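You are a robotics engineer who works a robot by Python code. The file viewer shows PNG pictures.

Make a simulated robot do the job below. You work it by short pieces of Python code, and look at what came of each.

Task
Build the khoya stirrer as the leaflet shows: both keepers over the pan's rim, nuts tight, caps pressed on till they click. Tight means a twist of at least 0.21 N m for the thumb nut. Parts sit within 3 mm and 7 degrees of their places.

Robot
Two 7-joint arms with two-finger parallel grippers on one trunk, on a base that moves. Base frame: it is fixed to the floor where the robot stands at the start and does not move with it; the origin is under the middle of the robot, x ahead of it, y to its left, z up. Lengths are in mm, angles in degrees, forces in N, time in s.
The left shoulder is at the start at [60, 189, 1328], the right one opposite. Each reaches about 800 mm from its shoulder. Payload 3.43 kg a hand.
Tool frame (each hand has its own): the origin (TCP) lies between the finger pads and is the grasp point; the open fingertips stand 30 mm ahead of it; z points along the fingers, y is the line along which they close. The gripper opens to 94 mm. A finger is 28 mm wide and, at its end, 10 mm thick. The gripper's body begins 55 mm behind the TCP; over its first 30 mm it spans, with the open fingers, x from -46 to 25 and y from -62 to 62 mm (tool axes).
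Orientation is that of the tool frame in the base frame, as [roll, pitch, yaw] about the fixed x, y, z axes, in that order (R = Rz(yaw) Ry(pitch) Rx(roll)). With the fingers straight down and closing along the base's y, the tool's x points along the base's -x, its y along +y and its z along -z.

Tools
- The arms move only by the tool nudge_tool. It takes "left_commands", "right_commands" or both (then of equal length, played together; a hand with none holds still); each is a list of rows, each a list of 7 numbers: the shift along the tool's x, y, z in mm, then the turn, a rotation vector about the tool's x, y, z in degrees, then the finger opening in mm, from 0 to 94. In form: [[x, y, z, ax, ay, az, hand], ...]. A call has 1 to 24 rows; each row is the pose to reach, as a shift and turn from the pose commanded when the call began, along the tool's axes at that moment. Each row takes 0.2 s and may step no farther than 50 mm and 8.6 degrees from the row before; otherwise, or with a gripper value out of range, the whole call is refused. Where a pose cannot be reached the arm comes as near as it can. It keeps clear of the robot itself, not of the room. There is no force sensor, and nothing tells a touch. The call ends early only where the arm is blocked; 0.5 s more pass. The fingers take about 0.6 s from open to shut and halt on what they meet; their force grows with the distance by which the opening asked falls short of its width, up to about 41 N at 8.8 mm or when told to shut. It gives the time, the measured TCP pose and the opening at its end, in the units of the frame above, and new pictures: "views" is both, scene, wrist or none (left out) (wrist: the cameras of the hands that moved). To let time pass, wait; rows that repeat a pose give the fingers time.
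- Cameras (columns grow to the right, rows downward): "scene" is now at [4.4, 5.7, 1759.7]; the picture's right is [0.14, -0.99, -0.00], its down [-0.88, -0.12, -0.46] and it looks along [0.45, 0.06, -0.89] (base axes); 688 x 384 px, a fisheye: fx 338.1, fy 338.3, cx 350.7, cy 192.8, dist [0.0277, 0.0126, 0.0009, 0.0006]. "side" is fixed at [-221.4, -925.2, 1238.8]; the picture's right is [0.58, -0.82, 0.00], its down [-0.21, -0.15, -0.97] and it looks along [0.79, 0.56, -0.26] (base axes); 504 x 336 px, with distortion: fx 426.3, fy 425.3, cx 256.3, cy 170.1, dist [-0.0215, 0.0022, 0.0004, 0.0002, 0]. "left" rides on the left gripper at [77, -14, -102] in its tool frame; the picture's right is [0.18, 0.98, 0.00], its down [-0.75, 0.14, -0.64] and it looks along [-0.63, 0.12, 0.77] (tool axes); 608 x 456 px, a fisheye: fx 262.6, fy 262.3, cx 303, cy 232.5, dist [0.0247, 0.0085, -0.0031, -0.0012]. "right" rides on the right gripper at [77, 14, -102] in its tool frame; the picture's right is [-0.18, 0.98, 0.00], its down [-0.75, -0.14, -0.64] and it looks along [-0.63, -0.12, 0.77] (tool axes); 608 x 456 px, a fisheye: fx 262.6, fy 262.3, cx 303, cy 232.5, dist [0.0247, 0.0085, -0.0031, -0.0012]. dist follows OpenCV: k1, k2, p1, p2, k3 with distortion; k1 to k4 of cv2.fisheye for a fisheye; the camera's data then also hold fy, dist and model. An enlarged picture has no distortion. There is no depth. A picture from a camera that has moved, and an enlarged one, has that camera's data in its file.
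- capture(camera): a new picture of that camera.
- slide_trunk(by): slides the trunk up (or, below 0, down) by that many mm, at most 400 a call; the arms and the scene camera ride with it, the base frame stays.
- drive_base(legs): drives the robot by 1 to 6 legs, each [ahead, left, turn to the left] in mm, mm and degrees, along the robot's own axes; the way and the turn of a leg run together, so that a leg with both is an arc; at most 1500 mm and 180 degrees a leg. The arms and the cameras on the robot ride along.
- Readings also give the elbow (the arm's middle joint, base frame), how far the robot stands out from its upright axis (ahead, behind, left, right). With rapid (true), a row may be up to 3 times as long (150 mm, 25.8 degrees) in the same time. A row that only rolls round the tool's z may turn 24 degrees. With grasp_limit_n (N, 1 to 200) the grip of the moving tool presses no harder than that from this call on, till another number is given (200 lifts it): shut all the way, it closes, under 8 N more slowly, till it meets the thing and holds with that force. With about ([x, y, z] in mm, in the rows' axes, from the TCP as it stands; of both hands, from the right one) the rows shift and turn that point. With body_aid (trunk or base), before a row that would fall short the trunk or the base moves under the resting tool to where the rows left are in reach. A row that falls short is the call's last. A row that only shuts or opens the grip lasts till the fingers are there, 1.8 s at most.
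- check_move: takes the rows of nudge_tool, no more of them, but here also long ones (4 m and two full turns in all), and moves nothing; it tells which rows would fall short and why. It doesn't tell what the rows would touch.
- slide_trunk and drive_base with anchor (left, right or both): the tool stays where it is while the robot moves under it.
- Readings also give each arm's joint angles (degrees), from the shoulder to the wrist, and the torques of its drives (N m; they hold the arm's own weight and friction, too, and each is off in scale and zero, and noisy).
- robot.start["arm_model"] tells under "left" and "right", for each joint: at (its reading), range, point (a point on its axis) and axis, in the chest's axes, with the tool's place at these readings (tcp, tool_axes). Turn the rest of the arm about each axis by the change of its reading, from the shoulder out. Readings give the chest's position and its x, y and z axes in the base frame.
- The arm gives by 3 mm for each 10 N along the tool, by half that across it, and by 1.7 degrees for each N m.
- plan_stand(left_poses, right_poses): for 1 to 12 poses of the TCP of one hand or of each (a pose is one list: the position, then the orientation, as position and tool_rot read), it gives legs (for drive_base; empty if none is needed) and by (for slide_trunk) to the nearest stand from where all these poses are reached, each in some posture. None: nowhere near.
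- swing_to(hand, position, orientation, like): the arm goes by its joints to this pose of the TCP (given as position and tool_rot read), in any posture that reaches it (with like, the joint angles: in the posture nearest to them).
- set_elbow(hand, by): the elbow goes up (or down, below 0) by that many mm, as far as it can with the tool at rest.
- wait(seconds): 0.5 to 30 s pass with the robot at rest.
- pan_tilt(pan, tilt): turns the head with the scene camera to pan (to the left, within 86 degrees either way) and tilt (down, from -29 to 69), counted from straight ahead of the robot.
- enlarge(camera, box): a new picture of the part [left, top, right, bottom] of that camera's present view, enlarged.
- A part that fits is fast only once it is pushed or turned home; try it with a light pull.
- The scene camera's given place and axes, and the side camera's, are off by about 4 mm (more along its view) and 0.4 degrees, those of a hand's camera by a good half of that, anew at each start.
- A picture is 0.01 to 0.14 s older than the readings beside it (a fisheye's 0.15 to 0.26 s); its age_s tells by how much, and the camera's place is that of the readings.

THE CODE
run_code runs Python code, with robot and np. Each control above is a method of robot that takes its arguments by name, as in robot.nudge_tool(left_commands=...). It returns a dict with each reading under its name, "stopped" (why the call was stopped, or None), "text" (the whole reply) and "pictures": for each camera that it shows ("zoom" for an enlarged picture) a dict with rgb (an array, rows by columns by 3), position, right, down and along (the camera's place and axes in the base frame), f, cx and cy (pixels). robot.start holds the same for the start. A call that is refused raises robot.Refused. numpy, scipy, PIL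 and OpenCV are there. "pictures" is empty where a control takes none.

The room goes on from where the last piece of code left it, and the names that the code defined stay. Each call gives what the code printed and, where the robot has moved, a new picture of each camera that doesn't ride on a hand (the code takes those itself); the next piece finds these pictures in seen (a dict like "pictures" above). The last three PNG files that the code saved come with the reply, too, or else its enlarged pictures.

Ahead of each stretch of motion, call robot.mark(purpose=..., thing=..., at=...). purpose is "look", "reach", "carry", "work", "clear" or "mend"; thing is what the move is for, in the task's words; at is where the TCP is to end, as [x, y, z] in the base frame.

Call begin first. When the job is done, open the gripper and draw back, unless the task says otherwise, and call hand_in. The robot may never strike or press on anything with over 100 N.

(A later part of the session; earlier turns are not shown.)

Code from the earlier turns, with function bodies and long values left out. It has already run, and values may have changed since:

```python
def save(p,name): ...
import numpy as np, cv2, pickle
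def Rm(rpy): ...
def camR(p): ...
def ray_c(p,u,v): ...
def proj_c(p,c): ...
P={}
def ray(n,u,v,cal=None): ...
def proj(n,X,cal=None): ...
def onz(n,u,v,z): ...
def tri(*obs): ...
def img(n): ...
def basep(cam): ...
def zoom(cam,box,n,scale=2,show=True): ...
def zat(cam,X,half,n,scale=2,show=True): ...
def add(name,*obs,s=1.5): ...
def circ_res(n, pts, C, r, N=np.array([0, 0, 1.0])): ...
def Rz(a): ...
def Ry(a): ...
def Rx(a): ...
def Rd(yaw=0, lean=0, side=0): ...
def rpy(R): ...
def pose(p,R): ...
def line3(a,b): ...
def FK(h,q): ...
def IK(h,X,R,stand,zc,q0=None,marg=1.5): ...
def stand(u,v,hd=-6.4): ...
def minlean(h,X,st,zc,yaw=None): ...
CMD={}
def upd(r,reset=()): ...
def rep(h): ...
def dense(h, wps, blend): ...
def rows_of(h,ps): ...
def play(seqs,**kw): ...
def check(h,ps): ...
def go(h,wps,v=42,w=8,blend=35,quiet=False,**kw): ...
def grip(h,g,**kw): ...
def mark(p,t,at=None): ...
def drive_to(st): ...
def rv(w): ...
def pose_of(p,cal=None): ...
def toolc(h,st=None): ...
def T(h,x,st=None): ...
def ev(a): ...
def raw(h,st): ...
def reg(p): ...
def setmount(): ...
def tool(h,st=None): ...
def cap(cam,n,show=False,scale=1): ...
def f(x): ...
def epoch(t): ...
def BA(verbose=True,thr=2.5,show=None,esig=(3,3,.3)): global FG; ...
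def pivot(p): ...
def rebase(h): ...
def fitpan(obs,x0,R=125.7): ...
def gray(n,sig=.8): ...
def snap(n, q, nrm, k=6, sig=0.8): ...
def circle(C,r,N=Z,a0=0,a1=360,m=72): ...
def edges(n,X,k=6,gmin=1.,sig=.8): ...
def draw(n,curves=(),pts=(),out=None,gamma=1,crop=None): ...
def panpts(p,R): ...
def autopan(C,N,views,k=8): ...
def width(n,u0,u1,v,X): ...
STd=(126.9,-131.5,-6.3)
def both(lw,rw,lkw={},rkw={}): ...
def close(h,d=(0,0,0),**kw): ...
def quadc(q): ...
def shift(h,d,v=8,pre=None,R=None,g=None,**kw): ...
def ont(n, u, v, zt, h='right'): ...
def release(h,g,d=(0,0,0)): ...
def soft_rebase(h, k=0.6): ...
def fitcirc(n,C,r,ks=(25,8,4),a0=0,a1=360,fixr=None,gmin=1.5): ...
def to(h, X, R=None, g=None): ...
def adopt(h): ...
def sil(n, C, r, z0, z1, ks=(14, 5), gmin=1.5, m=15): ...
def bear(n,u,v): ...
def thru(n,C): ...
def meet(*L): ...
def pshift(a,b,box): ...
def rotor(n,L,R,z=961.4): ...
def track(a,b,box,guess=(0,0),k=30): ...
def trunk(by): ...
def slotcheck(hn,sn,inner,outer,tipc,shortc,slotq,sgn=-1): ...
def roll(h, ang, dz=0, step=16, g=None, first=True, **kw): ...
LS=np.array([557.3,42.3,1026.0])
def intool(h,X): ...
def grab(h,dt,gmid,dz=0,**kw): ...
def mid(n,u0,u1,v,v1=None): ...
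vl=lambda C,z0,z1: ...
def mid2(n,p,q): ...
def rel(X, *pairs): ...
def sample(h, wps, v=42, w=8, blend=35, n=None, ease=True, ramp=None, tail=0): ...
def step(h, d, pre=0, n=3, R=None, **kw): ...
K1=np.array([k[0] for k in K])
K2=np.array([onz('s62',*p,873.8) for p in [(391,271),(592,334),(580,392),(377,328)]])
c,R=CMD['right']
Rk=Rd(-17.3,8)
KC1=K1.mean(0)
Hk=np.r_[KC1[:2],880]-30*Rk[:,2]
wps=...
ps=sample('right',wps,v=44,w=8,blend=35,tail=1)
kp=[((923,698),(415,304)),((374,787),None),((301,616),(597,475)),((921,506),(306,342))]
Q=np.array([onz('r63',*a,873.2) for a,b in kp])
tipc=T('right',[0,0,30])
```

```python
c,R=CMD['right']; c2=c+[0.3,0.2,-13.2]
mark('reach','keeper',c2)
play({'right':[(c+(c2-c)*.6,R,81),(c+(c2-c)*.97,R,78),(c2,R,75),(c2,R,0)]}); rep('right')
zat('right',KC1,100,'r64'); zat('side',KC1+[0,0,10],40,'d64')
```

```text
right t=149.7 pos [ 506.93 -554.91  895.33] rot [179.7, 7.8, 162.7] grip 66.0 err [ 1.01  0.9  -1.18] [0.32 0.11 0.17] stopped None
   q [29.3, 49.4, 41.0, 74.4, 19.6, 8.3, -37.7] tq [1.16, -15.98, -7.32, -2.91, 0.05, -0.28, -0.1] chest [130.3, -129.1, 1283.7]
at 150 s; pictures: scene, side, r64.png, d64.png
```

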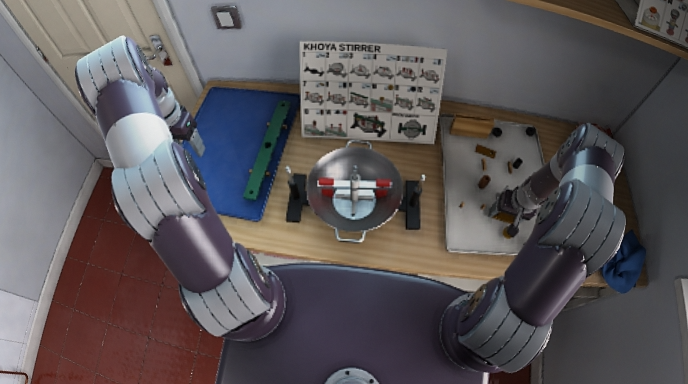

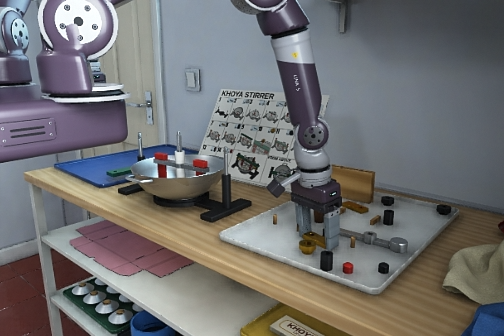

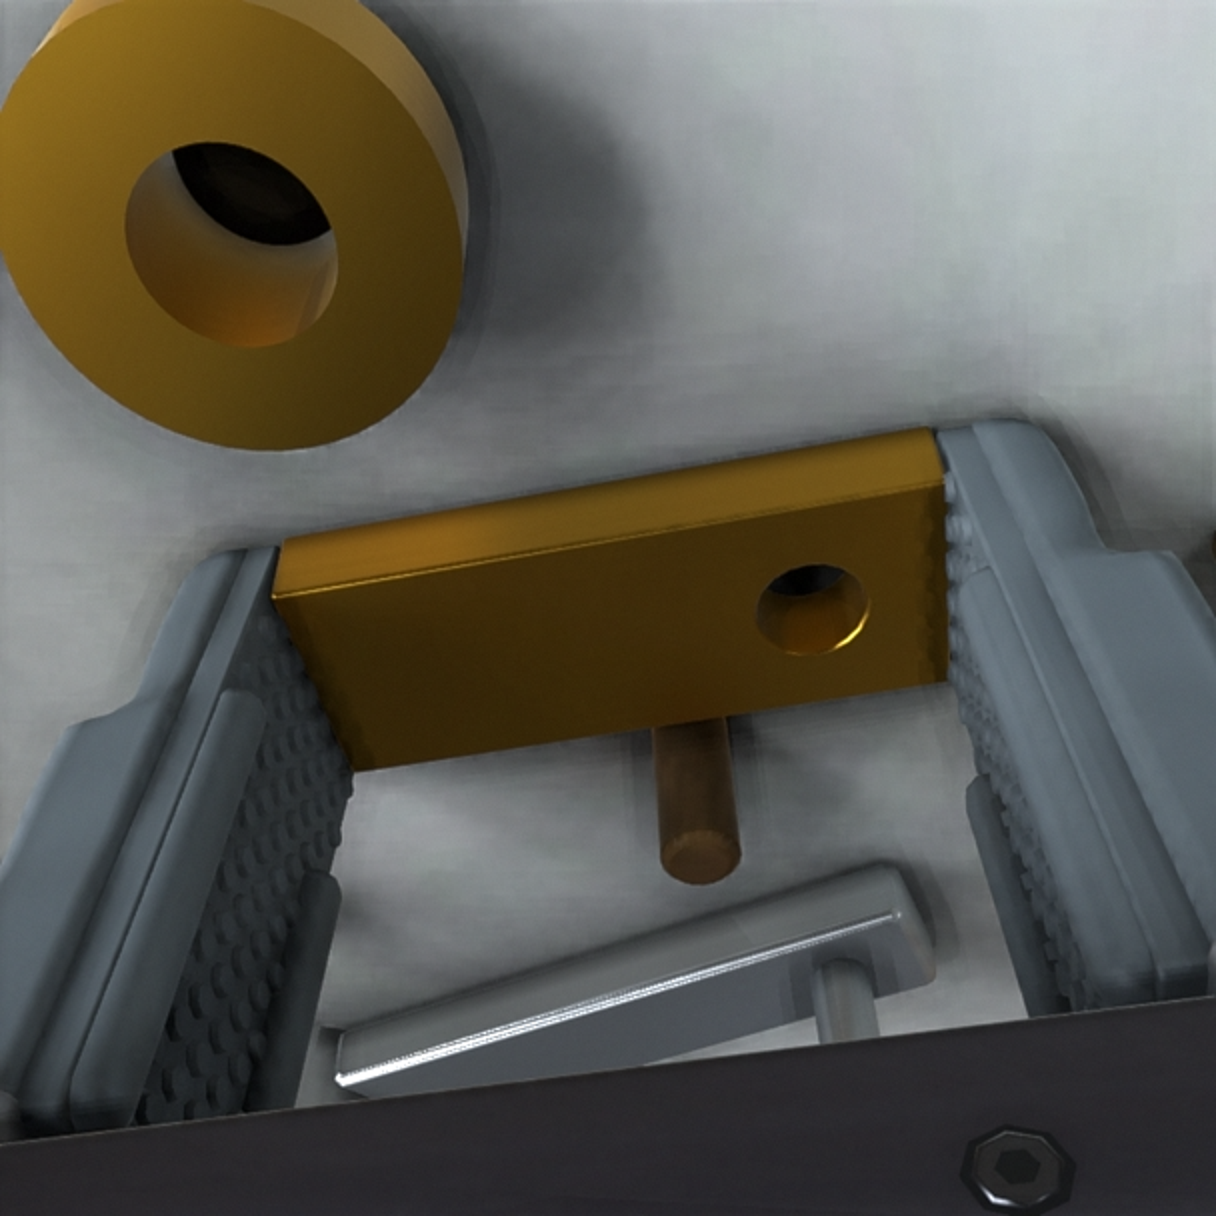

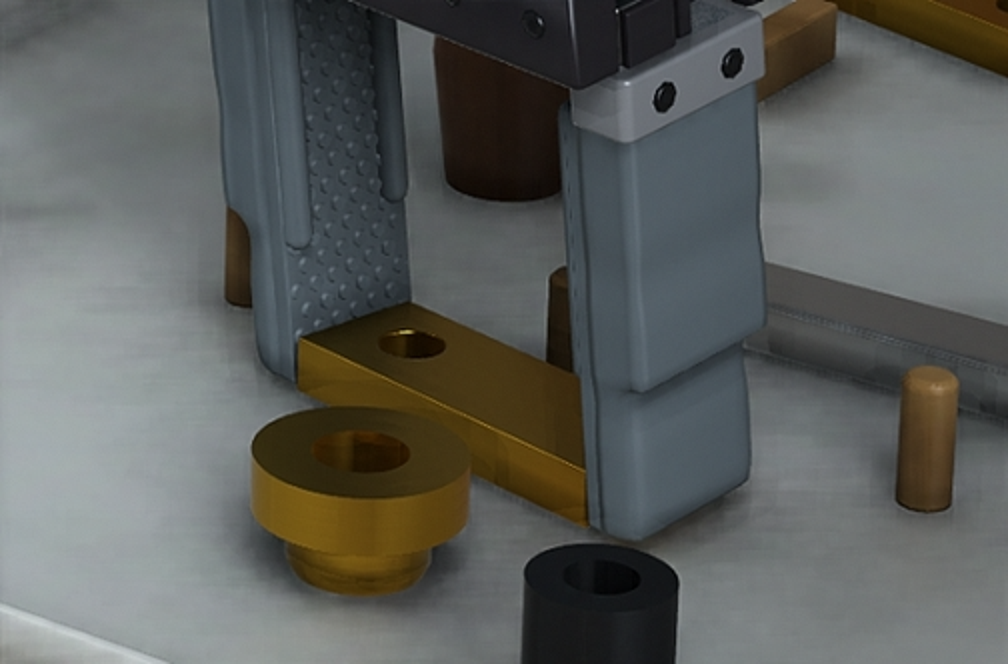

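```python
def keeper_in(n,corners,hole,z0):
    Q=np.array([onz(n,*a,z0) for a in corners]); L=(np.linalg.norm(Q[0]-Q[1])+np.linalg.norm(Q[2]-Q[3]))/2
    o=pose_of(P[n])[0]; z=o[2]+(z0-o[2])*66.7/L
    Q=np.array([onz(n,*a,z) for a in corners]); C,r,ne,m=fitcirc(n,onz(n,*hole,z),5.6,ks=(8,4))
    ax=(Q[1]-Q[0]+Q[2]-Q[3])/2
    print('L',L,'z',z,'hole',C,r,m,'az',np.degrees(np.arctan2(ax[1],ax[0])),'widths',np.linalg.norm(Q[0]-Q[3]),np.linalg.norm(Q[1]-Q[2]))
    return np.array([intool('right',q) for q in Q]),intool('right',C),np.degrees(np.arctan2(ax[1],ax[0]))
KQ,KH,kaz=keeper_in('r64',[(947,681),(354,772),(272,597),(945,482)],(812,610),872.5); print(KQ,KH)
soft_rebase('right',.6)
c,R=CMD['right']; Rp=Rz(-92.5-kaz)@R
H=np.r_[LS[:2],1026+9+7]-Rp@KH; print(H)
wps=[(c+[0,3,75],R,0),(np.array([500,-340,1080]),Rd(-12,8),0),(np.array([505,-130,1095]),Rp,0),(H+[-4,-22,16],Rp,0),(H,Rp,0)]
ps=sample('right',wps,v=42,blend=40,tail=1); print(len(ps),check('right',ps)['text'])
for p in ps: print(np.round(p[0]+30*p[1][:,2]),end=' ')
print(check('right',ps+[(H-[0,0,z],Rp,0) for z in (40,75)])['text'])
```

```text
L 66.26452872677417 z 871.7640605818546 hole [ 516.32 -537.43  871.76] 5.644972792904956 0.41521854462265273 az -107.31290181414712 widths 25.440323712575754 25.30573206357793
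[[-13.26  33.07  25.76]
 [-13.03 -33.56  25.41]
 [ 12.04 -33.61  21.98]
 [ 11.94  33.16  22.31]] [-0.58 19.37 23.96]
[ 552.64   23.04 1065.6 ]
22 every row is in reach
[ 510. -556.  876.] [ 510. -555.  902.] [ 510. -543.  939.] [ 509. -512.  963.] [ 508. -476.  981.] [ 507. -441.  999.] [ 506. -406. 1017.] [ 505. -371. 1035.] [ 505. -333. 1048.] [ 505. -294. 1054.] [ 506. -254. 1056.] [ 507. -215. 1059.] [ 508. -175. 1062.] [ 511. -136. 1064.] [ 520.  -97. 1062.] [ 533.  -60. 1058.] [ 545.  -22. 1054.] [ 553.    3. 1049.] [ 556.   17. 1041.] [ 556.   22. 1037.] [ 557.   23. 1036.] [ 557.   23. 1036.] every row is in reach
at 150 s; pictures: scene, side
```

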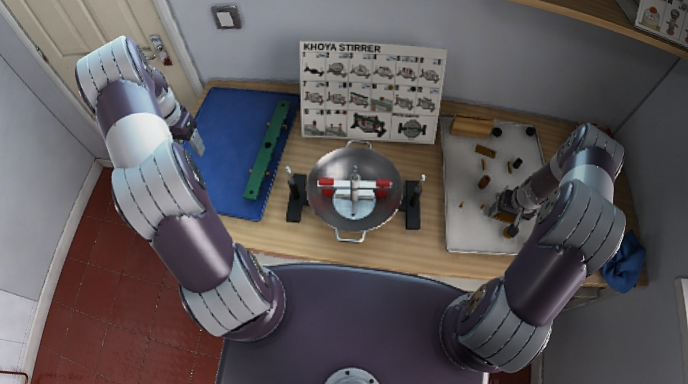

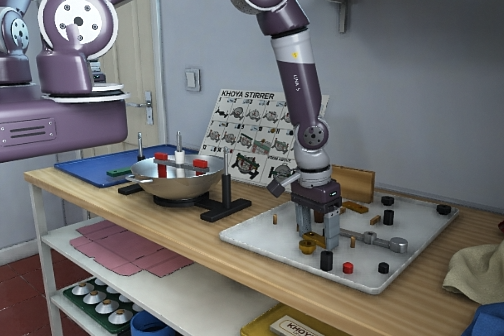

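```python
H=H+[-0.8,1.8,-1]
wps=[(c+[0,3,75],R,0),(np.array([500,-340,1080]),Rd(-12,8),0),(np.array([505,-130,1097]),Rp,0),(H+[-4,-22,18],Rp,0),(H,Rp,0)]
ps=sample('right',wps,v=42,blend=40,tail=1)
mark('carry','keeper',H)
play({'right':ps}); rep('right')
zat('scene',LS+[0,0,-10],36,'s65'); zat('right',LS+[0,-10,5],85,'r65'); zat('side',LS+[0,-15,0],30,'d65')
```

```text
right t=155.2 pos [ 552.55   24.63 1065.6 ] rot [-179.9, 8.0, 177.4] grip 66.0 err [ 0.72 -0.21  1.  ] [-0.29 -0.02 -0.23] stopped None
   q [-50.8, 47.9, 16.4, 68.9, -8.8, 41.6, 53.3] tq [1.08, -18.03, -9.94, -5.46, -0.04, -0.18, -0.07] chest [130.7, -127.2, 1285.4]
at 155 s; pictures: scene, side, s65.png, r65.png, d65.png
```

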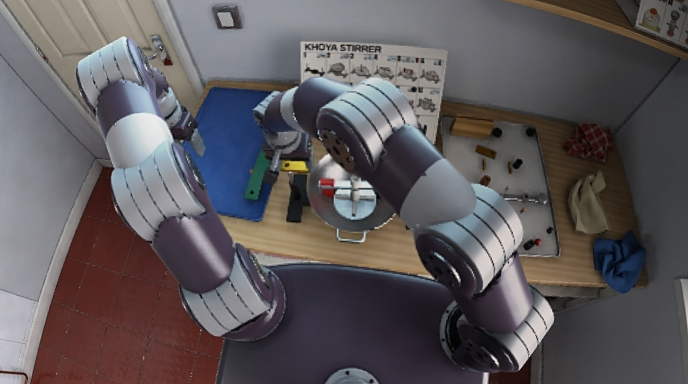

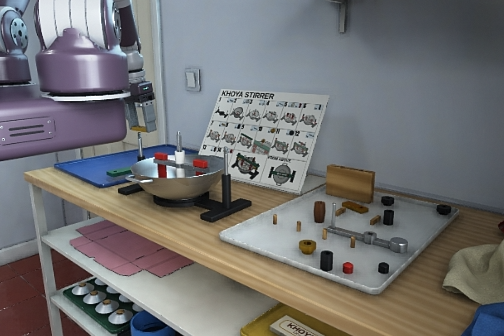

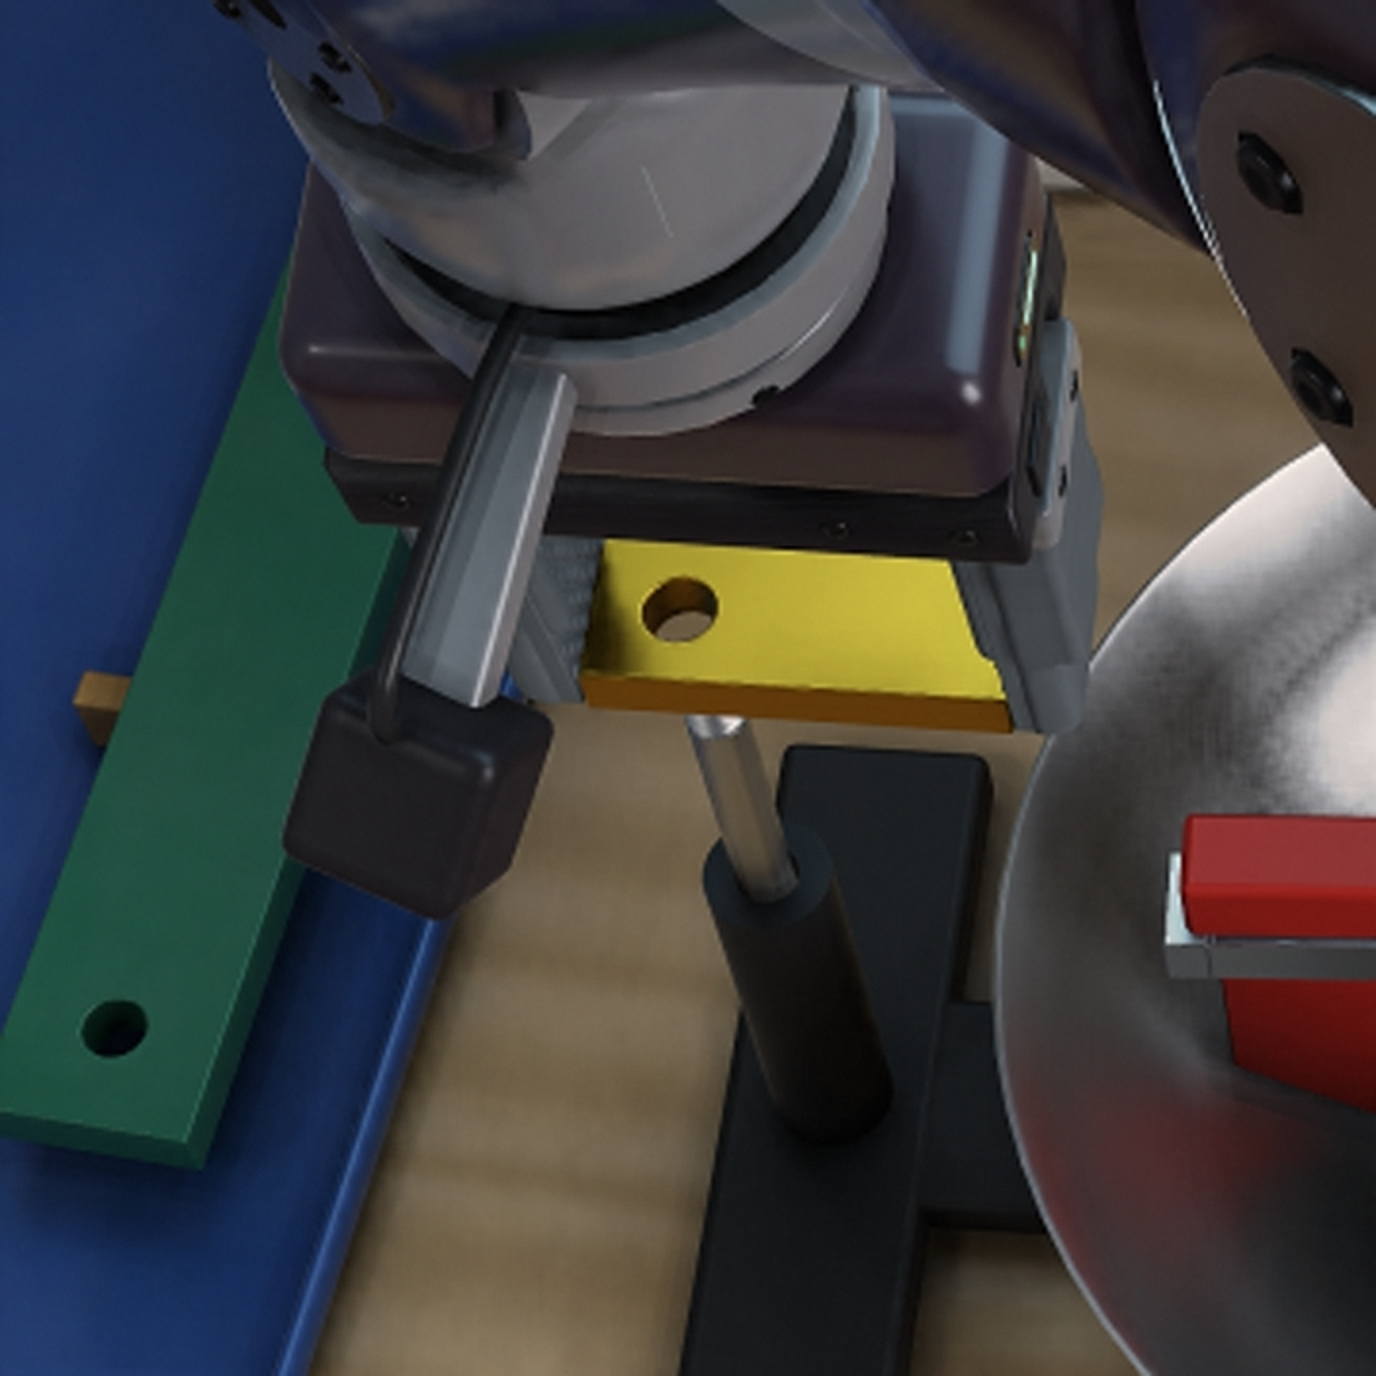

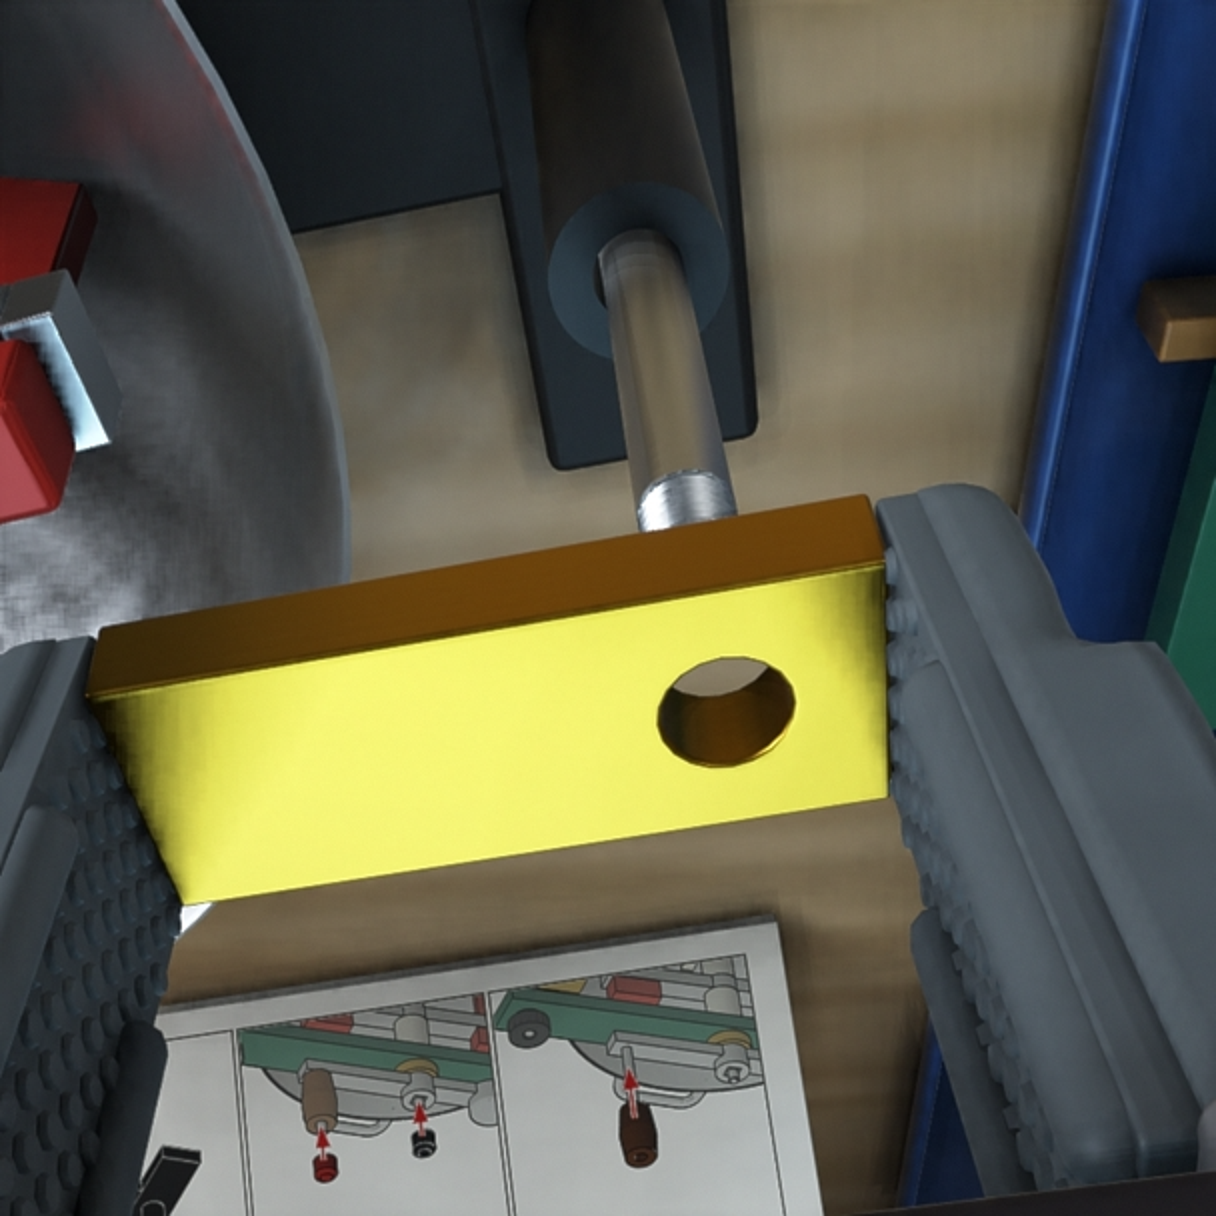

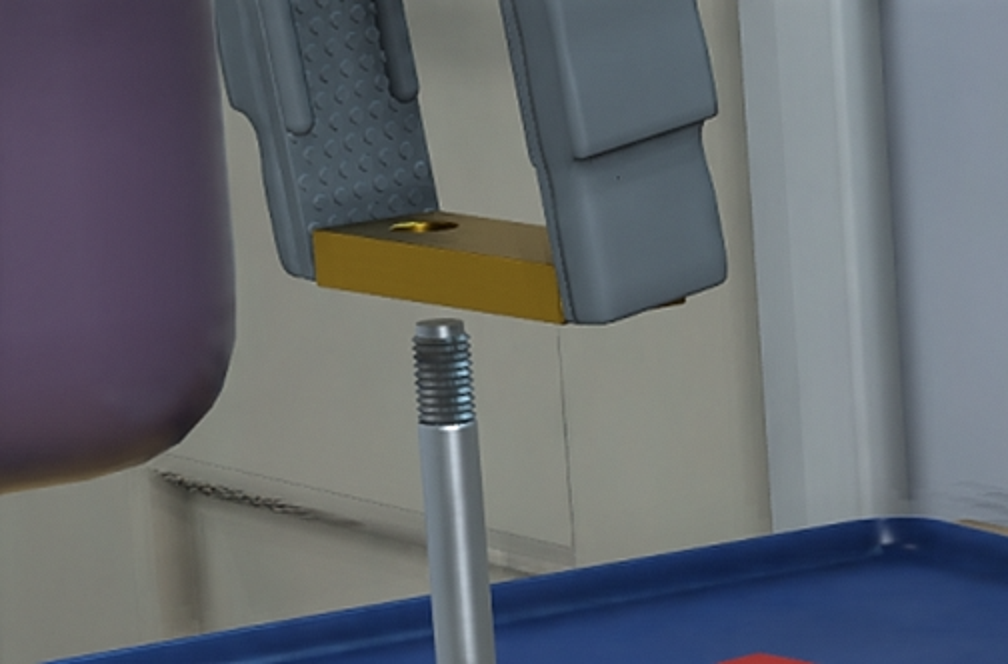

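```python
hz=T('right',KH)[2]
Ch=fitcirc('r65',onz('r65',726,712,hz),5.6,ks=(8,4)); print(Ch)
Cs=fitcirc('s65',onz('s65',680,609,hz),5.6,ks=(8,4)); print(Cs)
d=rel(LS,(thru('r65',Ch[0]),mid2('r65',(637,513),(735,505))),(bear('d65',424,227),sil('d65',LS,4.8,990,1006)),(thru('s65',Cs[0]),mid2('s65',(692,735),(751,720))))
print(tri(('r65',726,712),('d65',424,227)),proj('d65',LS))
print('corner by side',[tri(('r65',*a),('d65',*b)) for a,b in [((885,563),(313,230)),((888,797),(438,212)),((868,494),(317,285)),((100,629),(562,323))]])
```

```text
(array([ 557.52,   43.73, 1041.91]), np.float64(6.017293945286246), 65, np.float64(0.3883227190462415))
(array([ 556.2 ,   43.03, 1041.91]), np.float64(5.9350016979716), 72, np.float64(0.26524753179251714))
  sil d65 r 4.99 mad [0.04 0.  ] 30
offsets [-0.28 -1.19 -0.84] -> shift [ 1.31 -0.31] res [-0.05 -0.03  0.08]
(array([ 556.58,   43.74, 1042.83]), array([0., 0.])) [440.59 324.37]
corner by side [(array([ 544.72,   57.97, 1042.75]), array([0.17, 0.17])), (array([ 570.28,   56.77, 1042.38]), array([0.02, 0.02])), (array([ 544.66,   58.24, 1033.16]), array([0.04, 0.04])), (array([ 541.52,   -8.26, 1033.6 ]), array([0.02, 0.02]))]
at 155 s; pictures: none, as the robot has not moved
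```

```python
step('right',[1.2,-0.3,-10])
zat('right',LS+[0,-10,5],85,'r66'); zat('side',LS+[0,-15,0],30,'d66')
hz=T('right',KH)[2]
Ch=fitcirc('r66',T('right',intool('right',T('right',KH))),5.8,ks=(14,8,4)); print(Ch)
```

```text
right t=156.4 pos [ 554.83   23.95 1055.63] rot [-179.9, 7.9, 177.4] grip 66.0 err [ 1.79 -0.59  1.03] [-0.23 -0.05 -0.14] stopped None
   q [-50.6, 49.2, 16.7, 68.2, -9.0, 40.7, 53.4] tq [1.05, -18.84, -9.28, -4.61, -0.21, -0.31, -0.01] chest [130.8, -127.1, 1285.4]
(array([ 559.86,   43.08, 1031.95]), np.float64(5.981923819998757), 66, np.float64(0.3678869984694293))
at 156 s; pictures: scene, side, r66.png, d66.png
```

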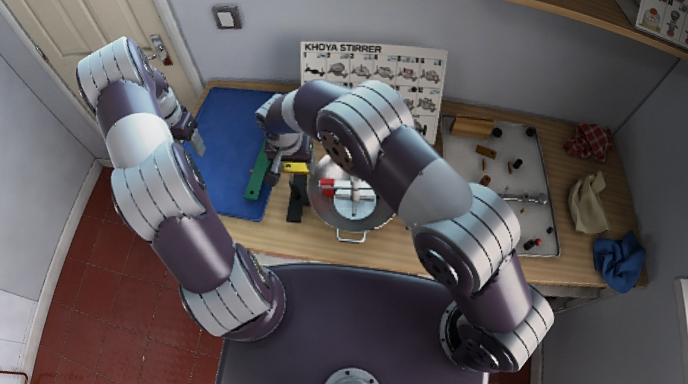

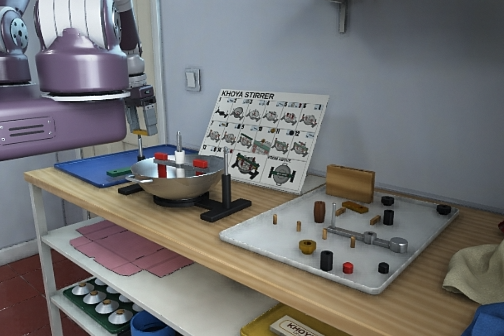

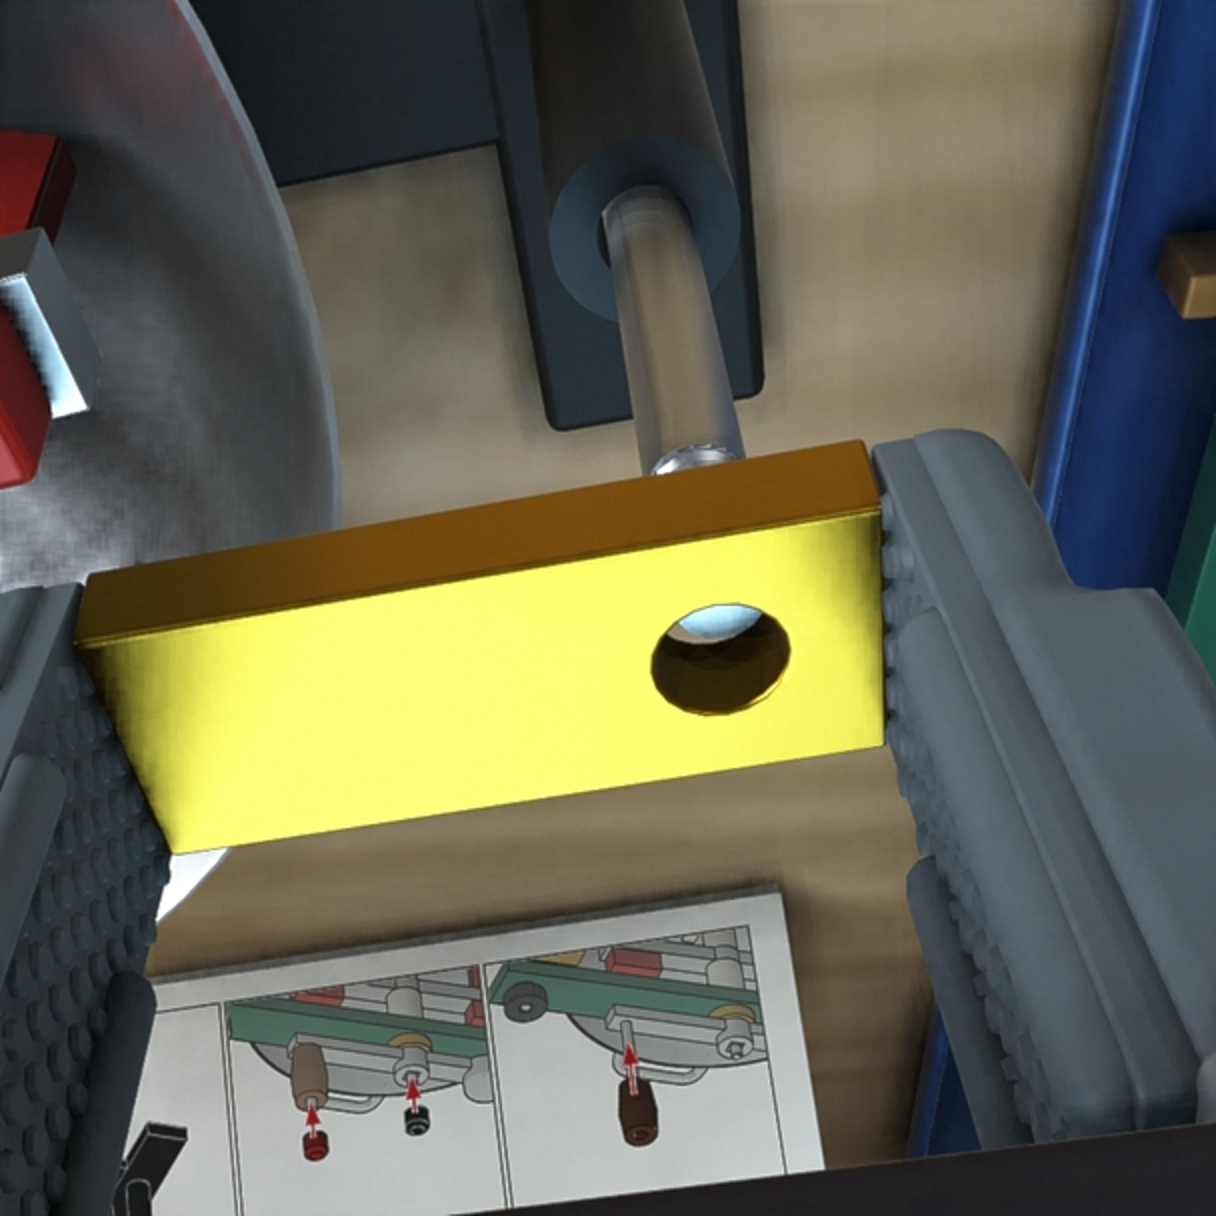

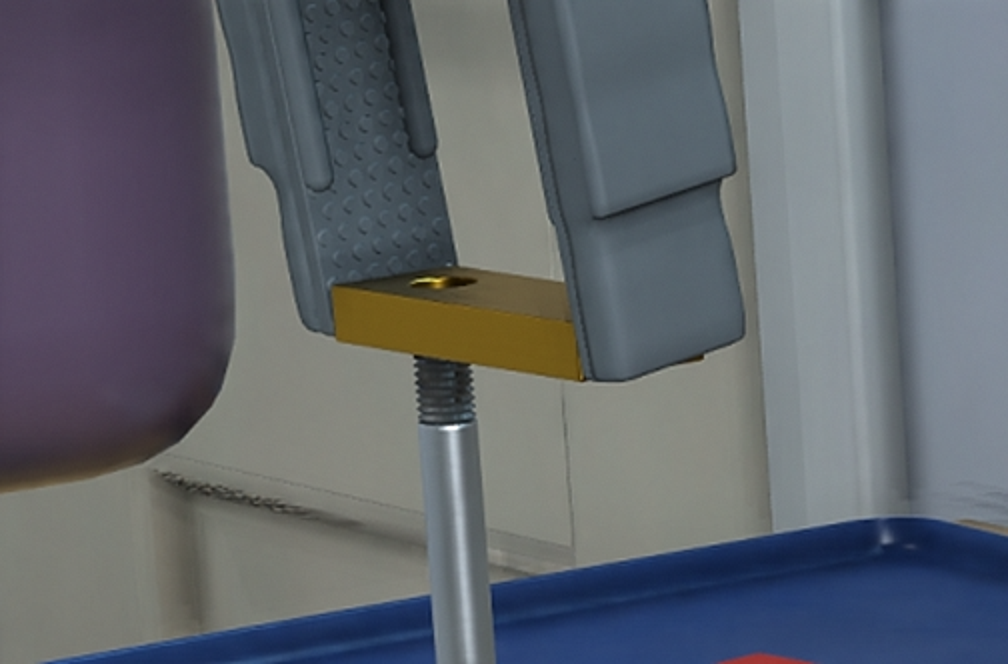

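```python
step('right',[-0.5,0.6,-7],n=3)
zat('right',LS+[0,-10,5],85,'r67'); zat('side',LS+[0,-15,0],30,'d67')
```

```text
right t=157.5 pos [ 554.42   24.4  1047.05] rot [-179.9, 8.0, 177.4] grip 66.0 err [ 1.89 -0.74 -0.55] [-0.24 -0.06 -0.23] stopped None
   q [-50.7, 50.0, 17.0, 67.9, -9.1, 39.9, 53.6] tq [1.03, -18.86, -9.6, -4.77, -0.13, -0.11, -0.02] chest [130.8, -127.1, 1285.4]
at 158 s; pictures: scene, side, r67.png, d67.png
```

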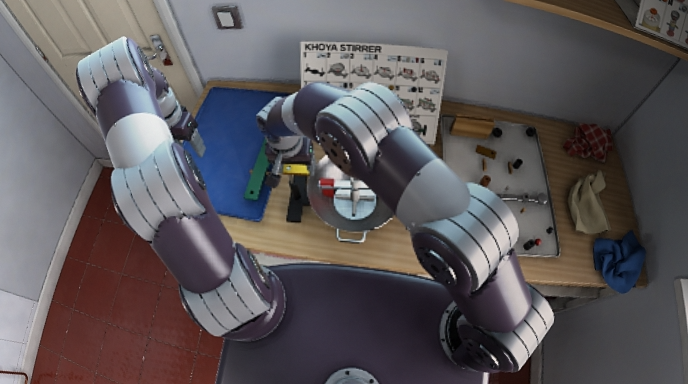

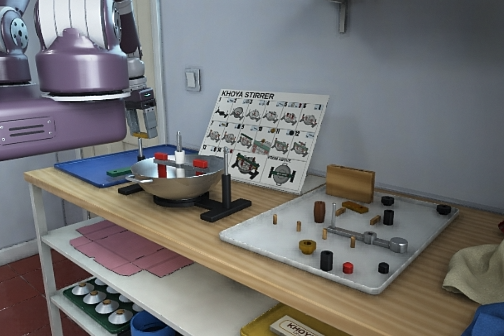

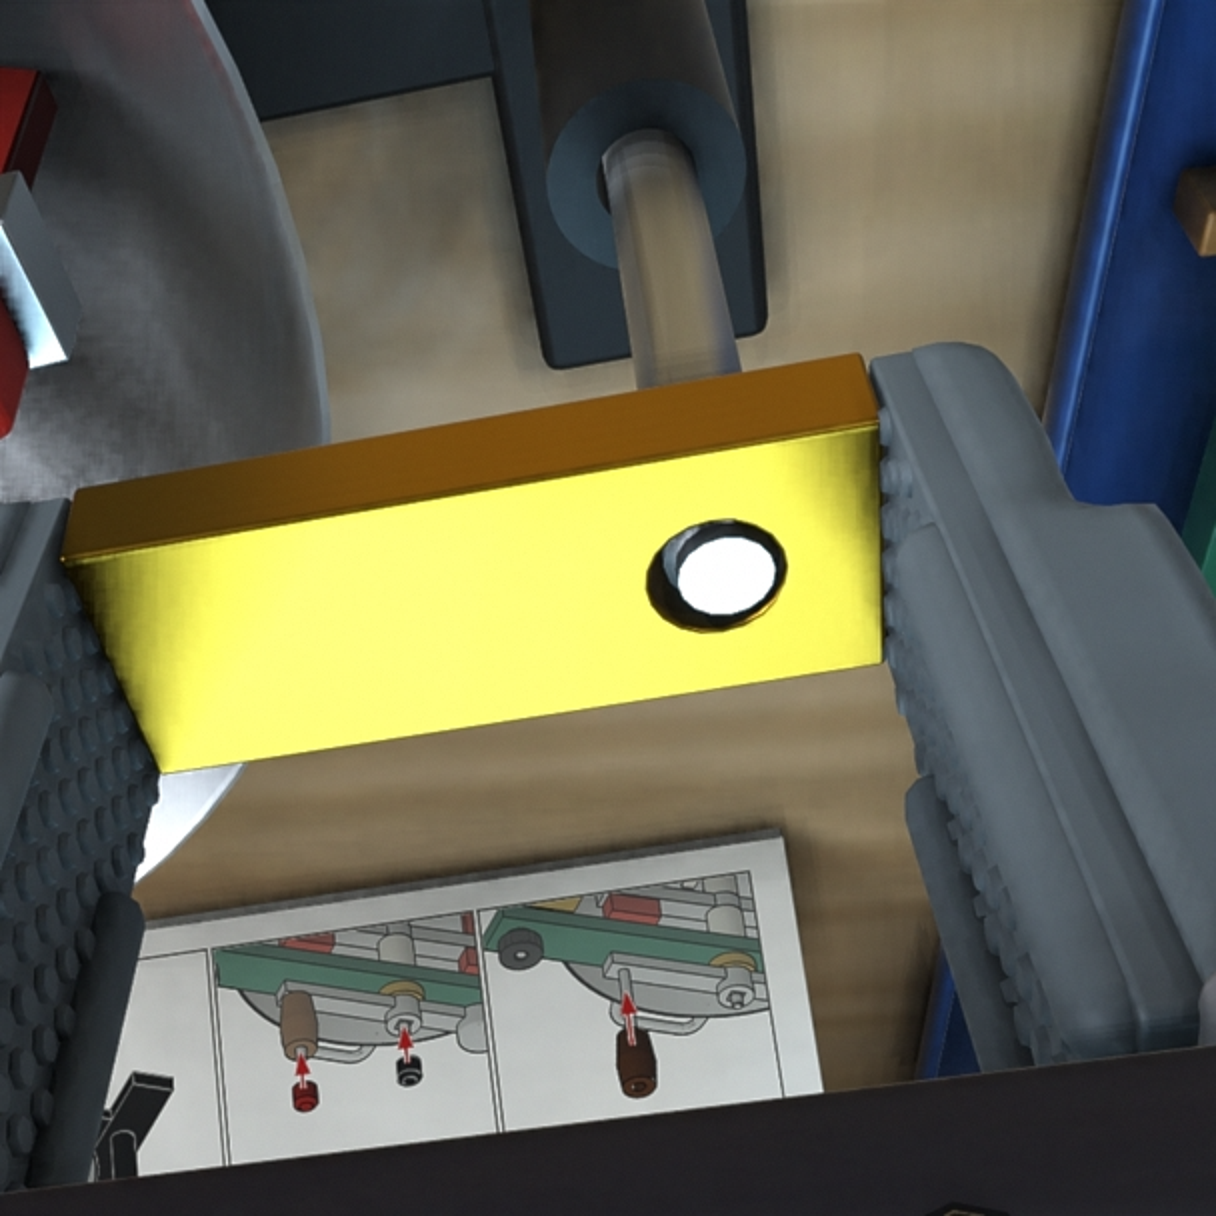

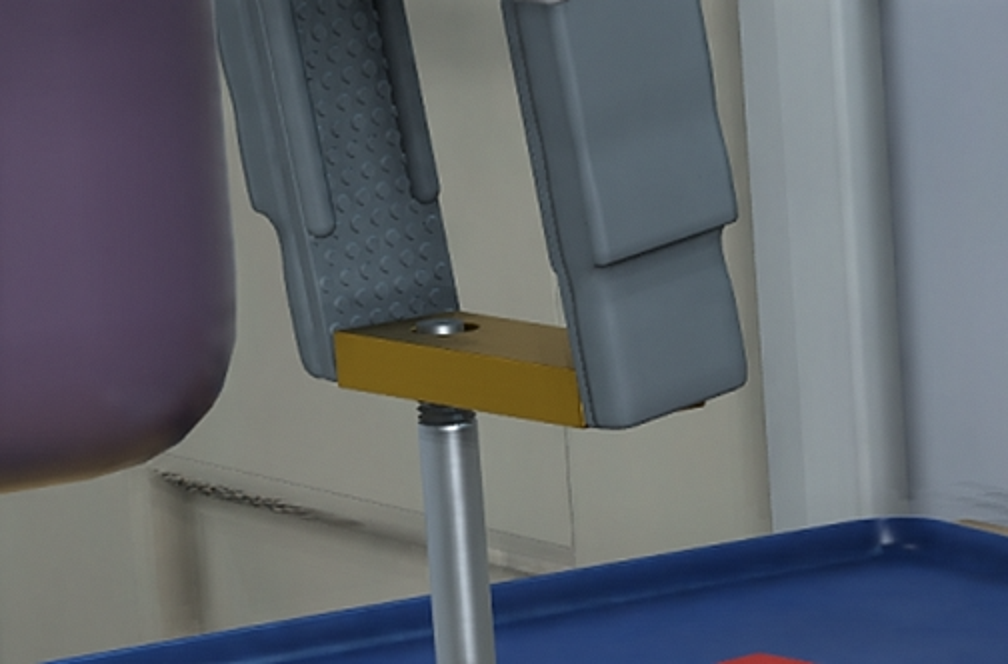

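```python
c,R=CMD['right']
ps=sample('right',[(c+[-0.5,0.7,-5],R,0),(c+[-0.5,0.7,-55.5],R,0)],v=14,blend=2,tail=1); print(len(ps))
play({'right':ps}); rep('right')
zat('right',T('right',[0,0,30]),100,'r68'); zat('side',LS+[0,-30,-60],30,'d68')
```

```text
9
right t=159.6 pos [554.62  24.62 993.81] rot [-179.9, 7.9, 177.4] grip 66.0 err [ 2.59 -1.22  1.71] [-0.17 -0.11 -0.16] stopped None
   q [-50.8, 57.0, 18.2, 64.1, -10.1, 35.6, 54.9] tq [0.89, -19.52, -9.27, -4.67, -0.13, -0.3, -0.03] chest [130.8, -127.1, 1285.4]
at 160 s; pictures: scene, side, r68.png, d68.png
```

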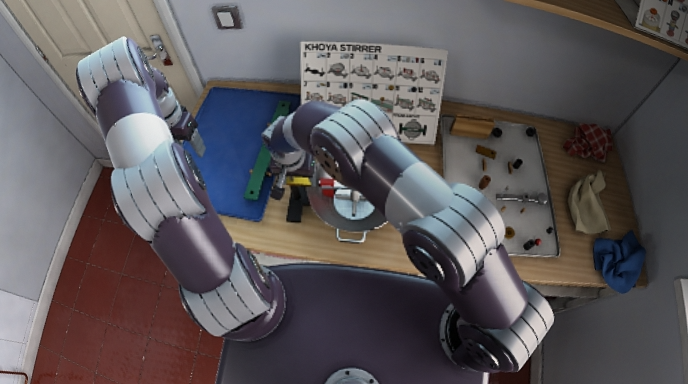

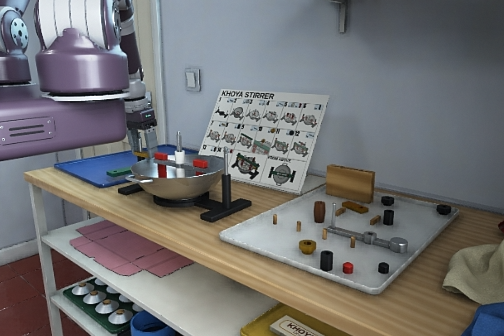

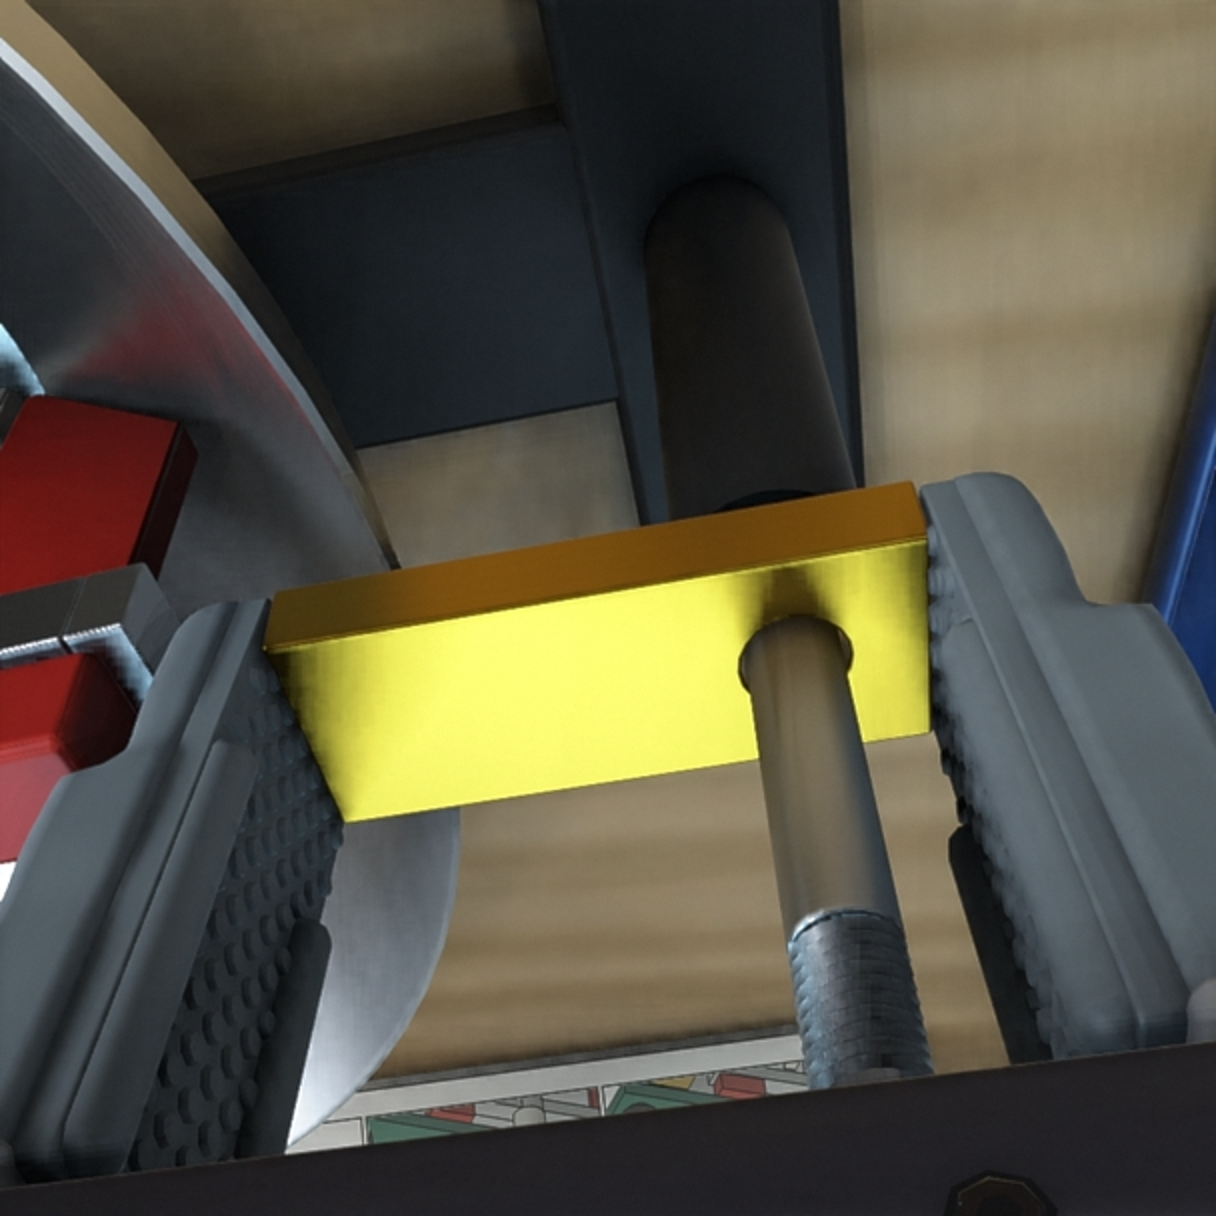

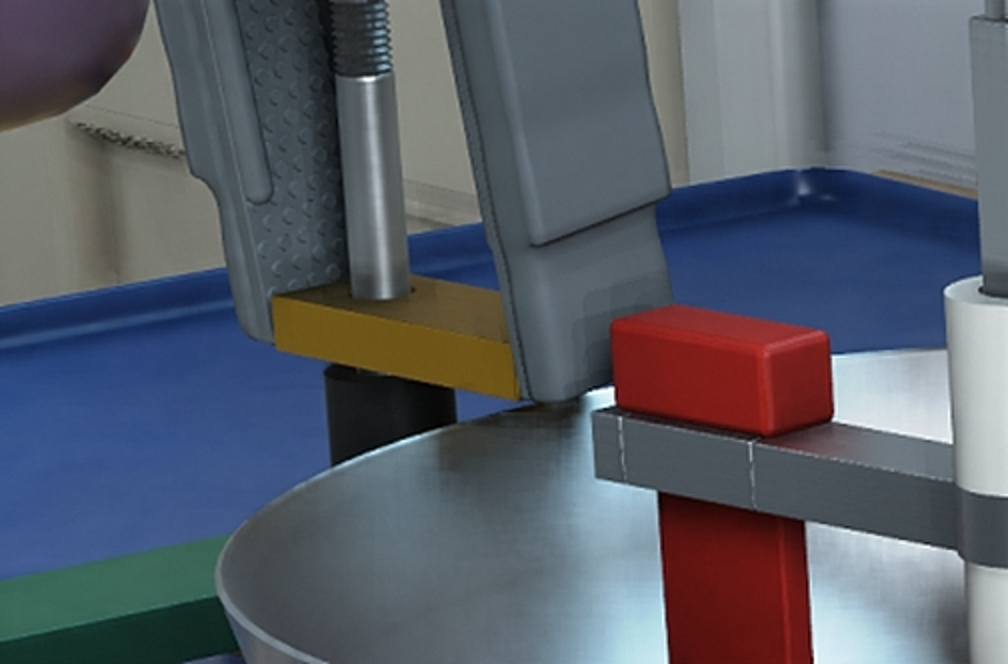

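```python
step('right',[0,0,-3.4],n=2)
c,R=CMD['right']
mark('clear','keeper',c+[0,0,100])
release('right',72.5)
zat('right',T('right',[0,0,30]),100,'r69'); zat('side',LS+[0,-30,-60],30,'d69')
KC2=K2.mean(0)
for lean in (12,14,16,18,20):
    R=Rd(-20.8,lean); print(lean,[ (round(float(e),1),np.round(q)) for e,q in [IK('right',np.r_[KC2[:2],z]-30*R[:,2],R,STd,1284) for z in (867,950)]])
```

```text
right t=160.3 pos [553.63  25.27 990.37] rot [-179.9, 8.0, 177.4] grip 66.0 err [ 1.6  -0.57  1.67] [-0.3  -0.06 -0.18] stopped None
   q [-50.8, 57.3, 18.3, 63.9, -10.2, 35.4, 55.1] tq [0.38, -18.34, -9.33, -4.58, -0.11, -0.26, -0.03] chest [130.9, -127.2, 1285.5]
12 [(0.0, array([ 14., 101.,  -2.,  19.,   0.,  50.,   0.])), (0.0, array([14., 80.,  0., 44.,  0., 44.,  0.]))]
14 [(0.0, array([ 14., 102., -17.,  42.,   0.,  39.,   0.])), (0.0, array([14., 75.,  7., 44.,  0., 39., -0.]))]
16 [(0.0, array([14., 88., 14., 24.,  0., 38.,  0.])), (0.0, array([ 14.,  82., -10.,  60.,   0.,  33.,  -0.]))]
18 [(0.0, array([14., 85., 12., 34.,  0., 31.,  0.])), (0.0, array([14., 70., 12., 49.,  0., 31., -0.]))]
20 [(0.0, array([14., 86.,  6., 44.,  0., 24., -0.])), (0.0, array([14., 73.,  3., 59.,  0., 25., -0.]))]
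at 161 s; pictures: scene, side, r69.png, d69.png
```

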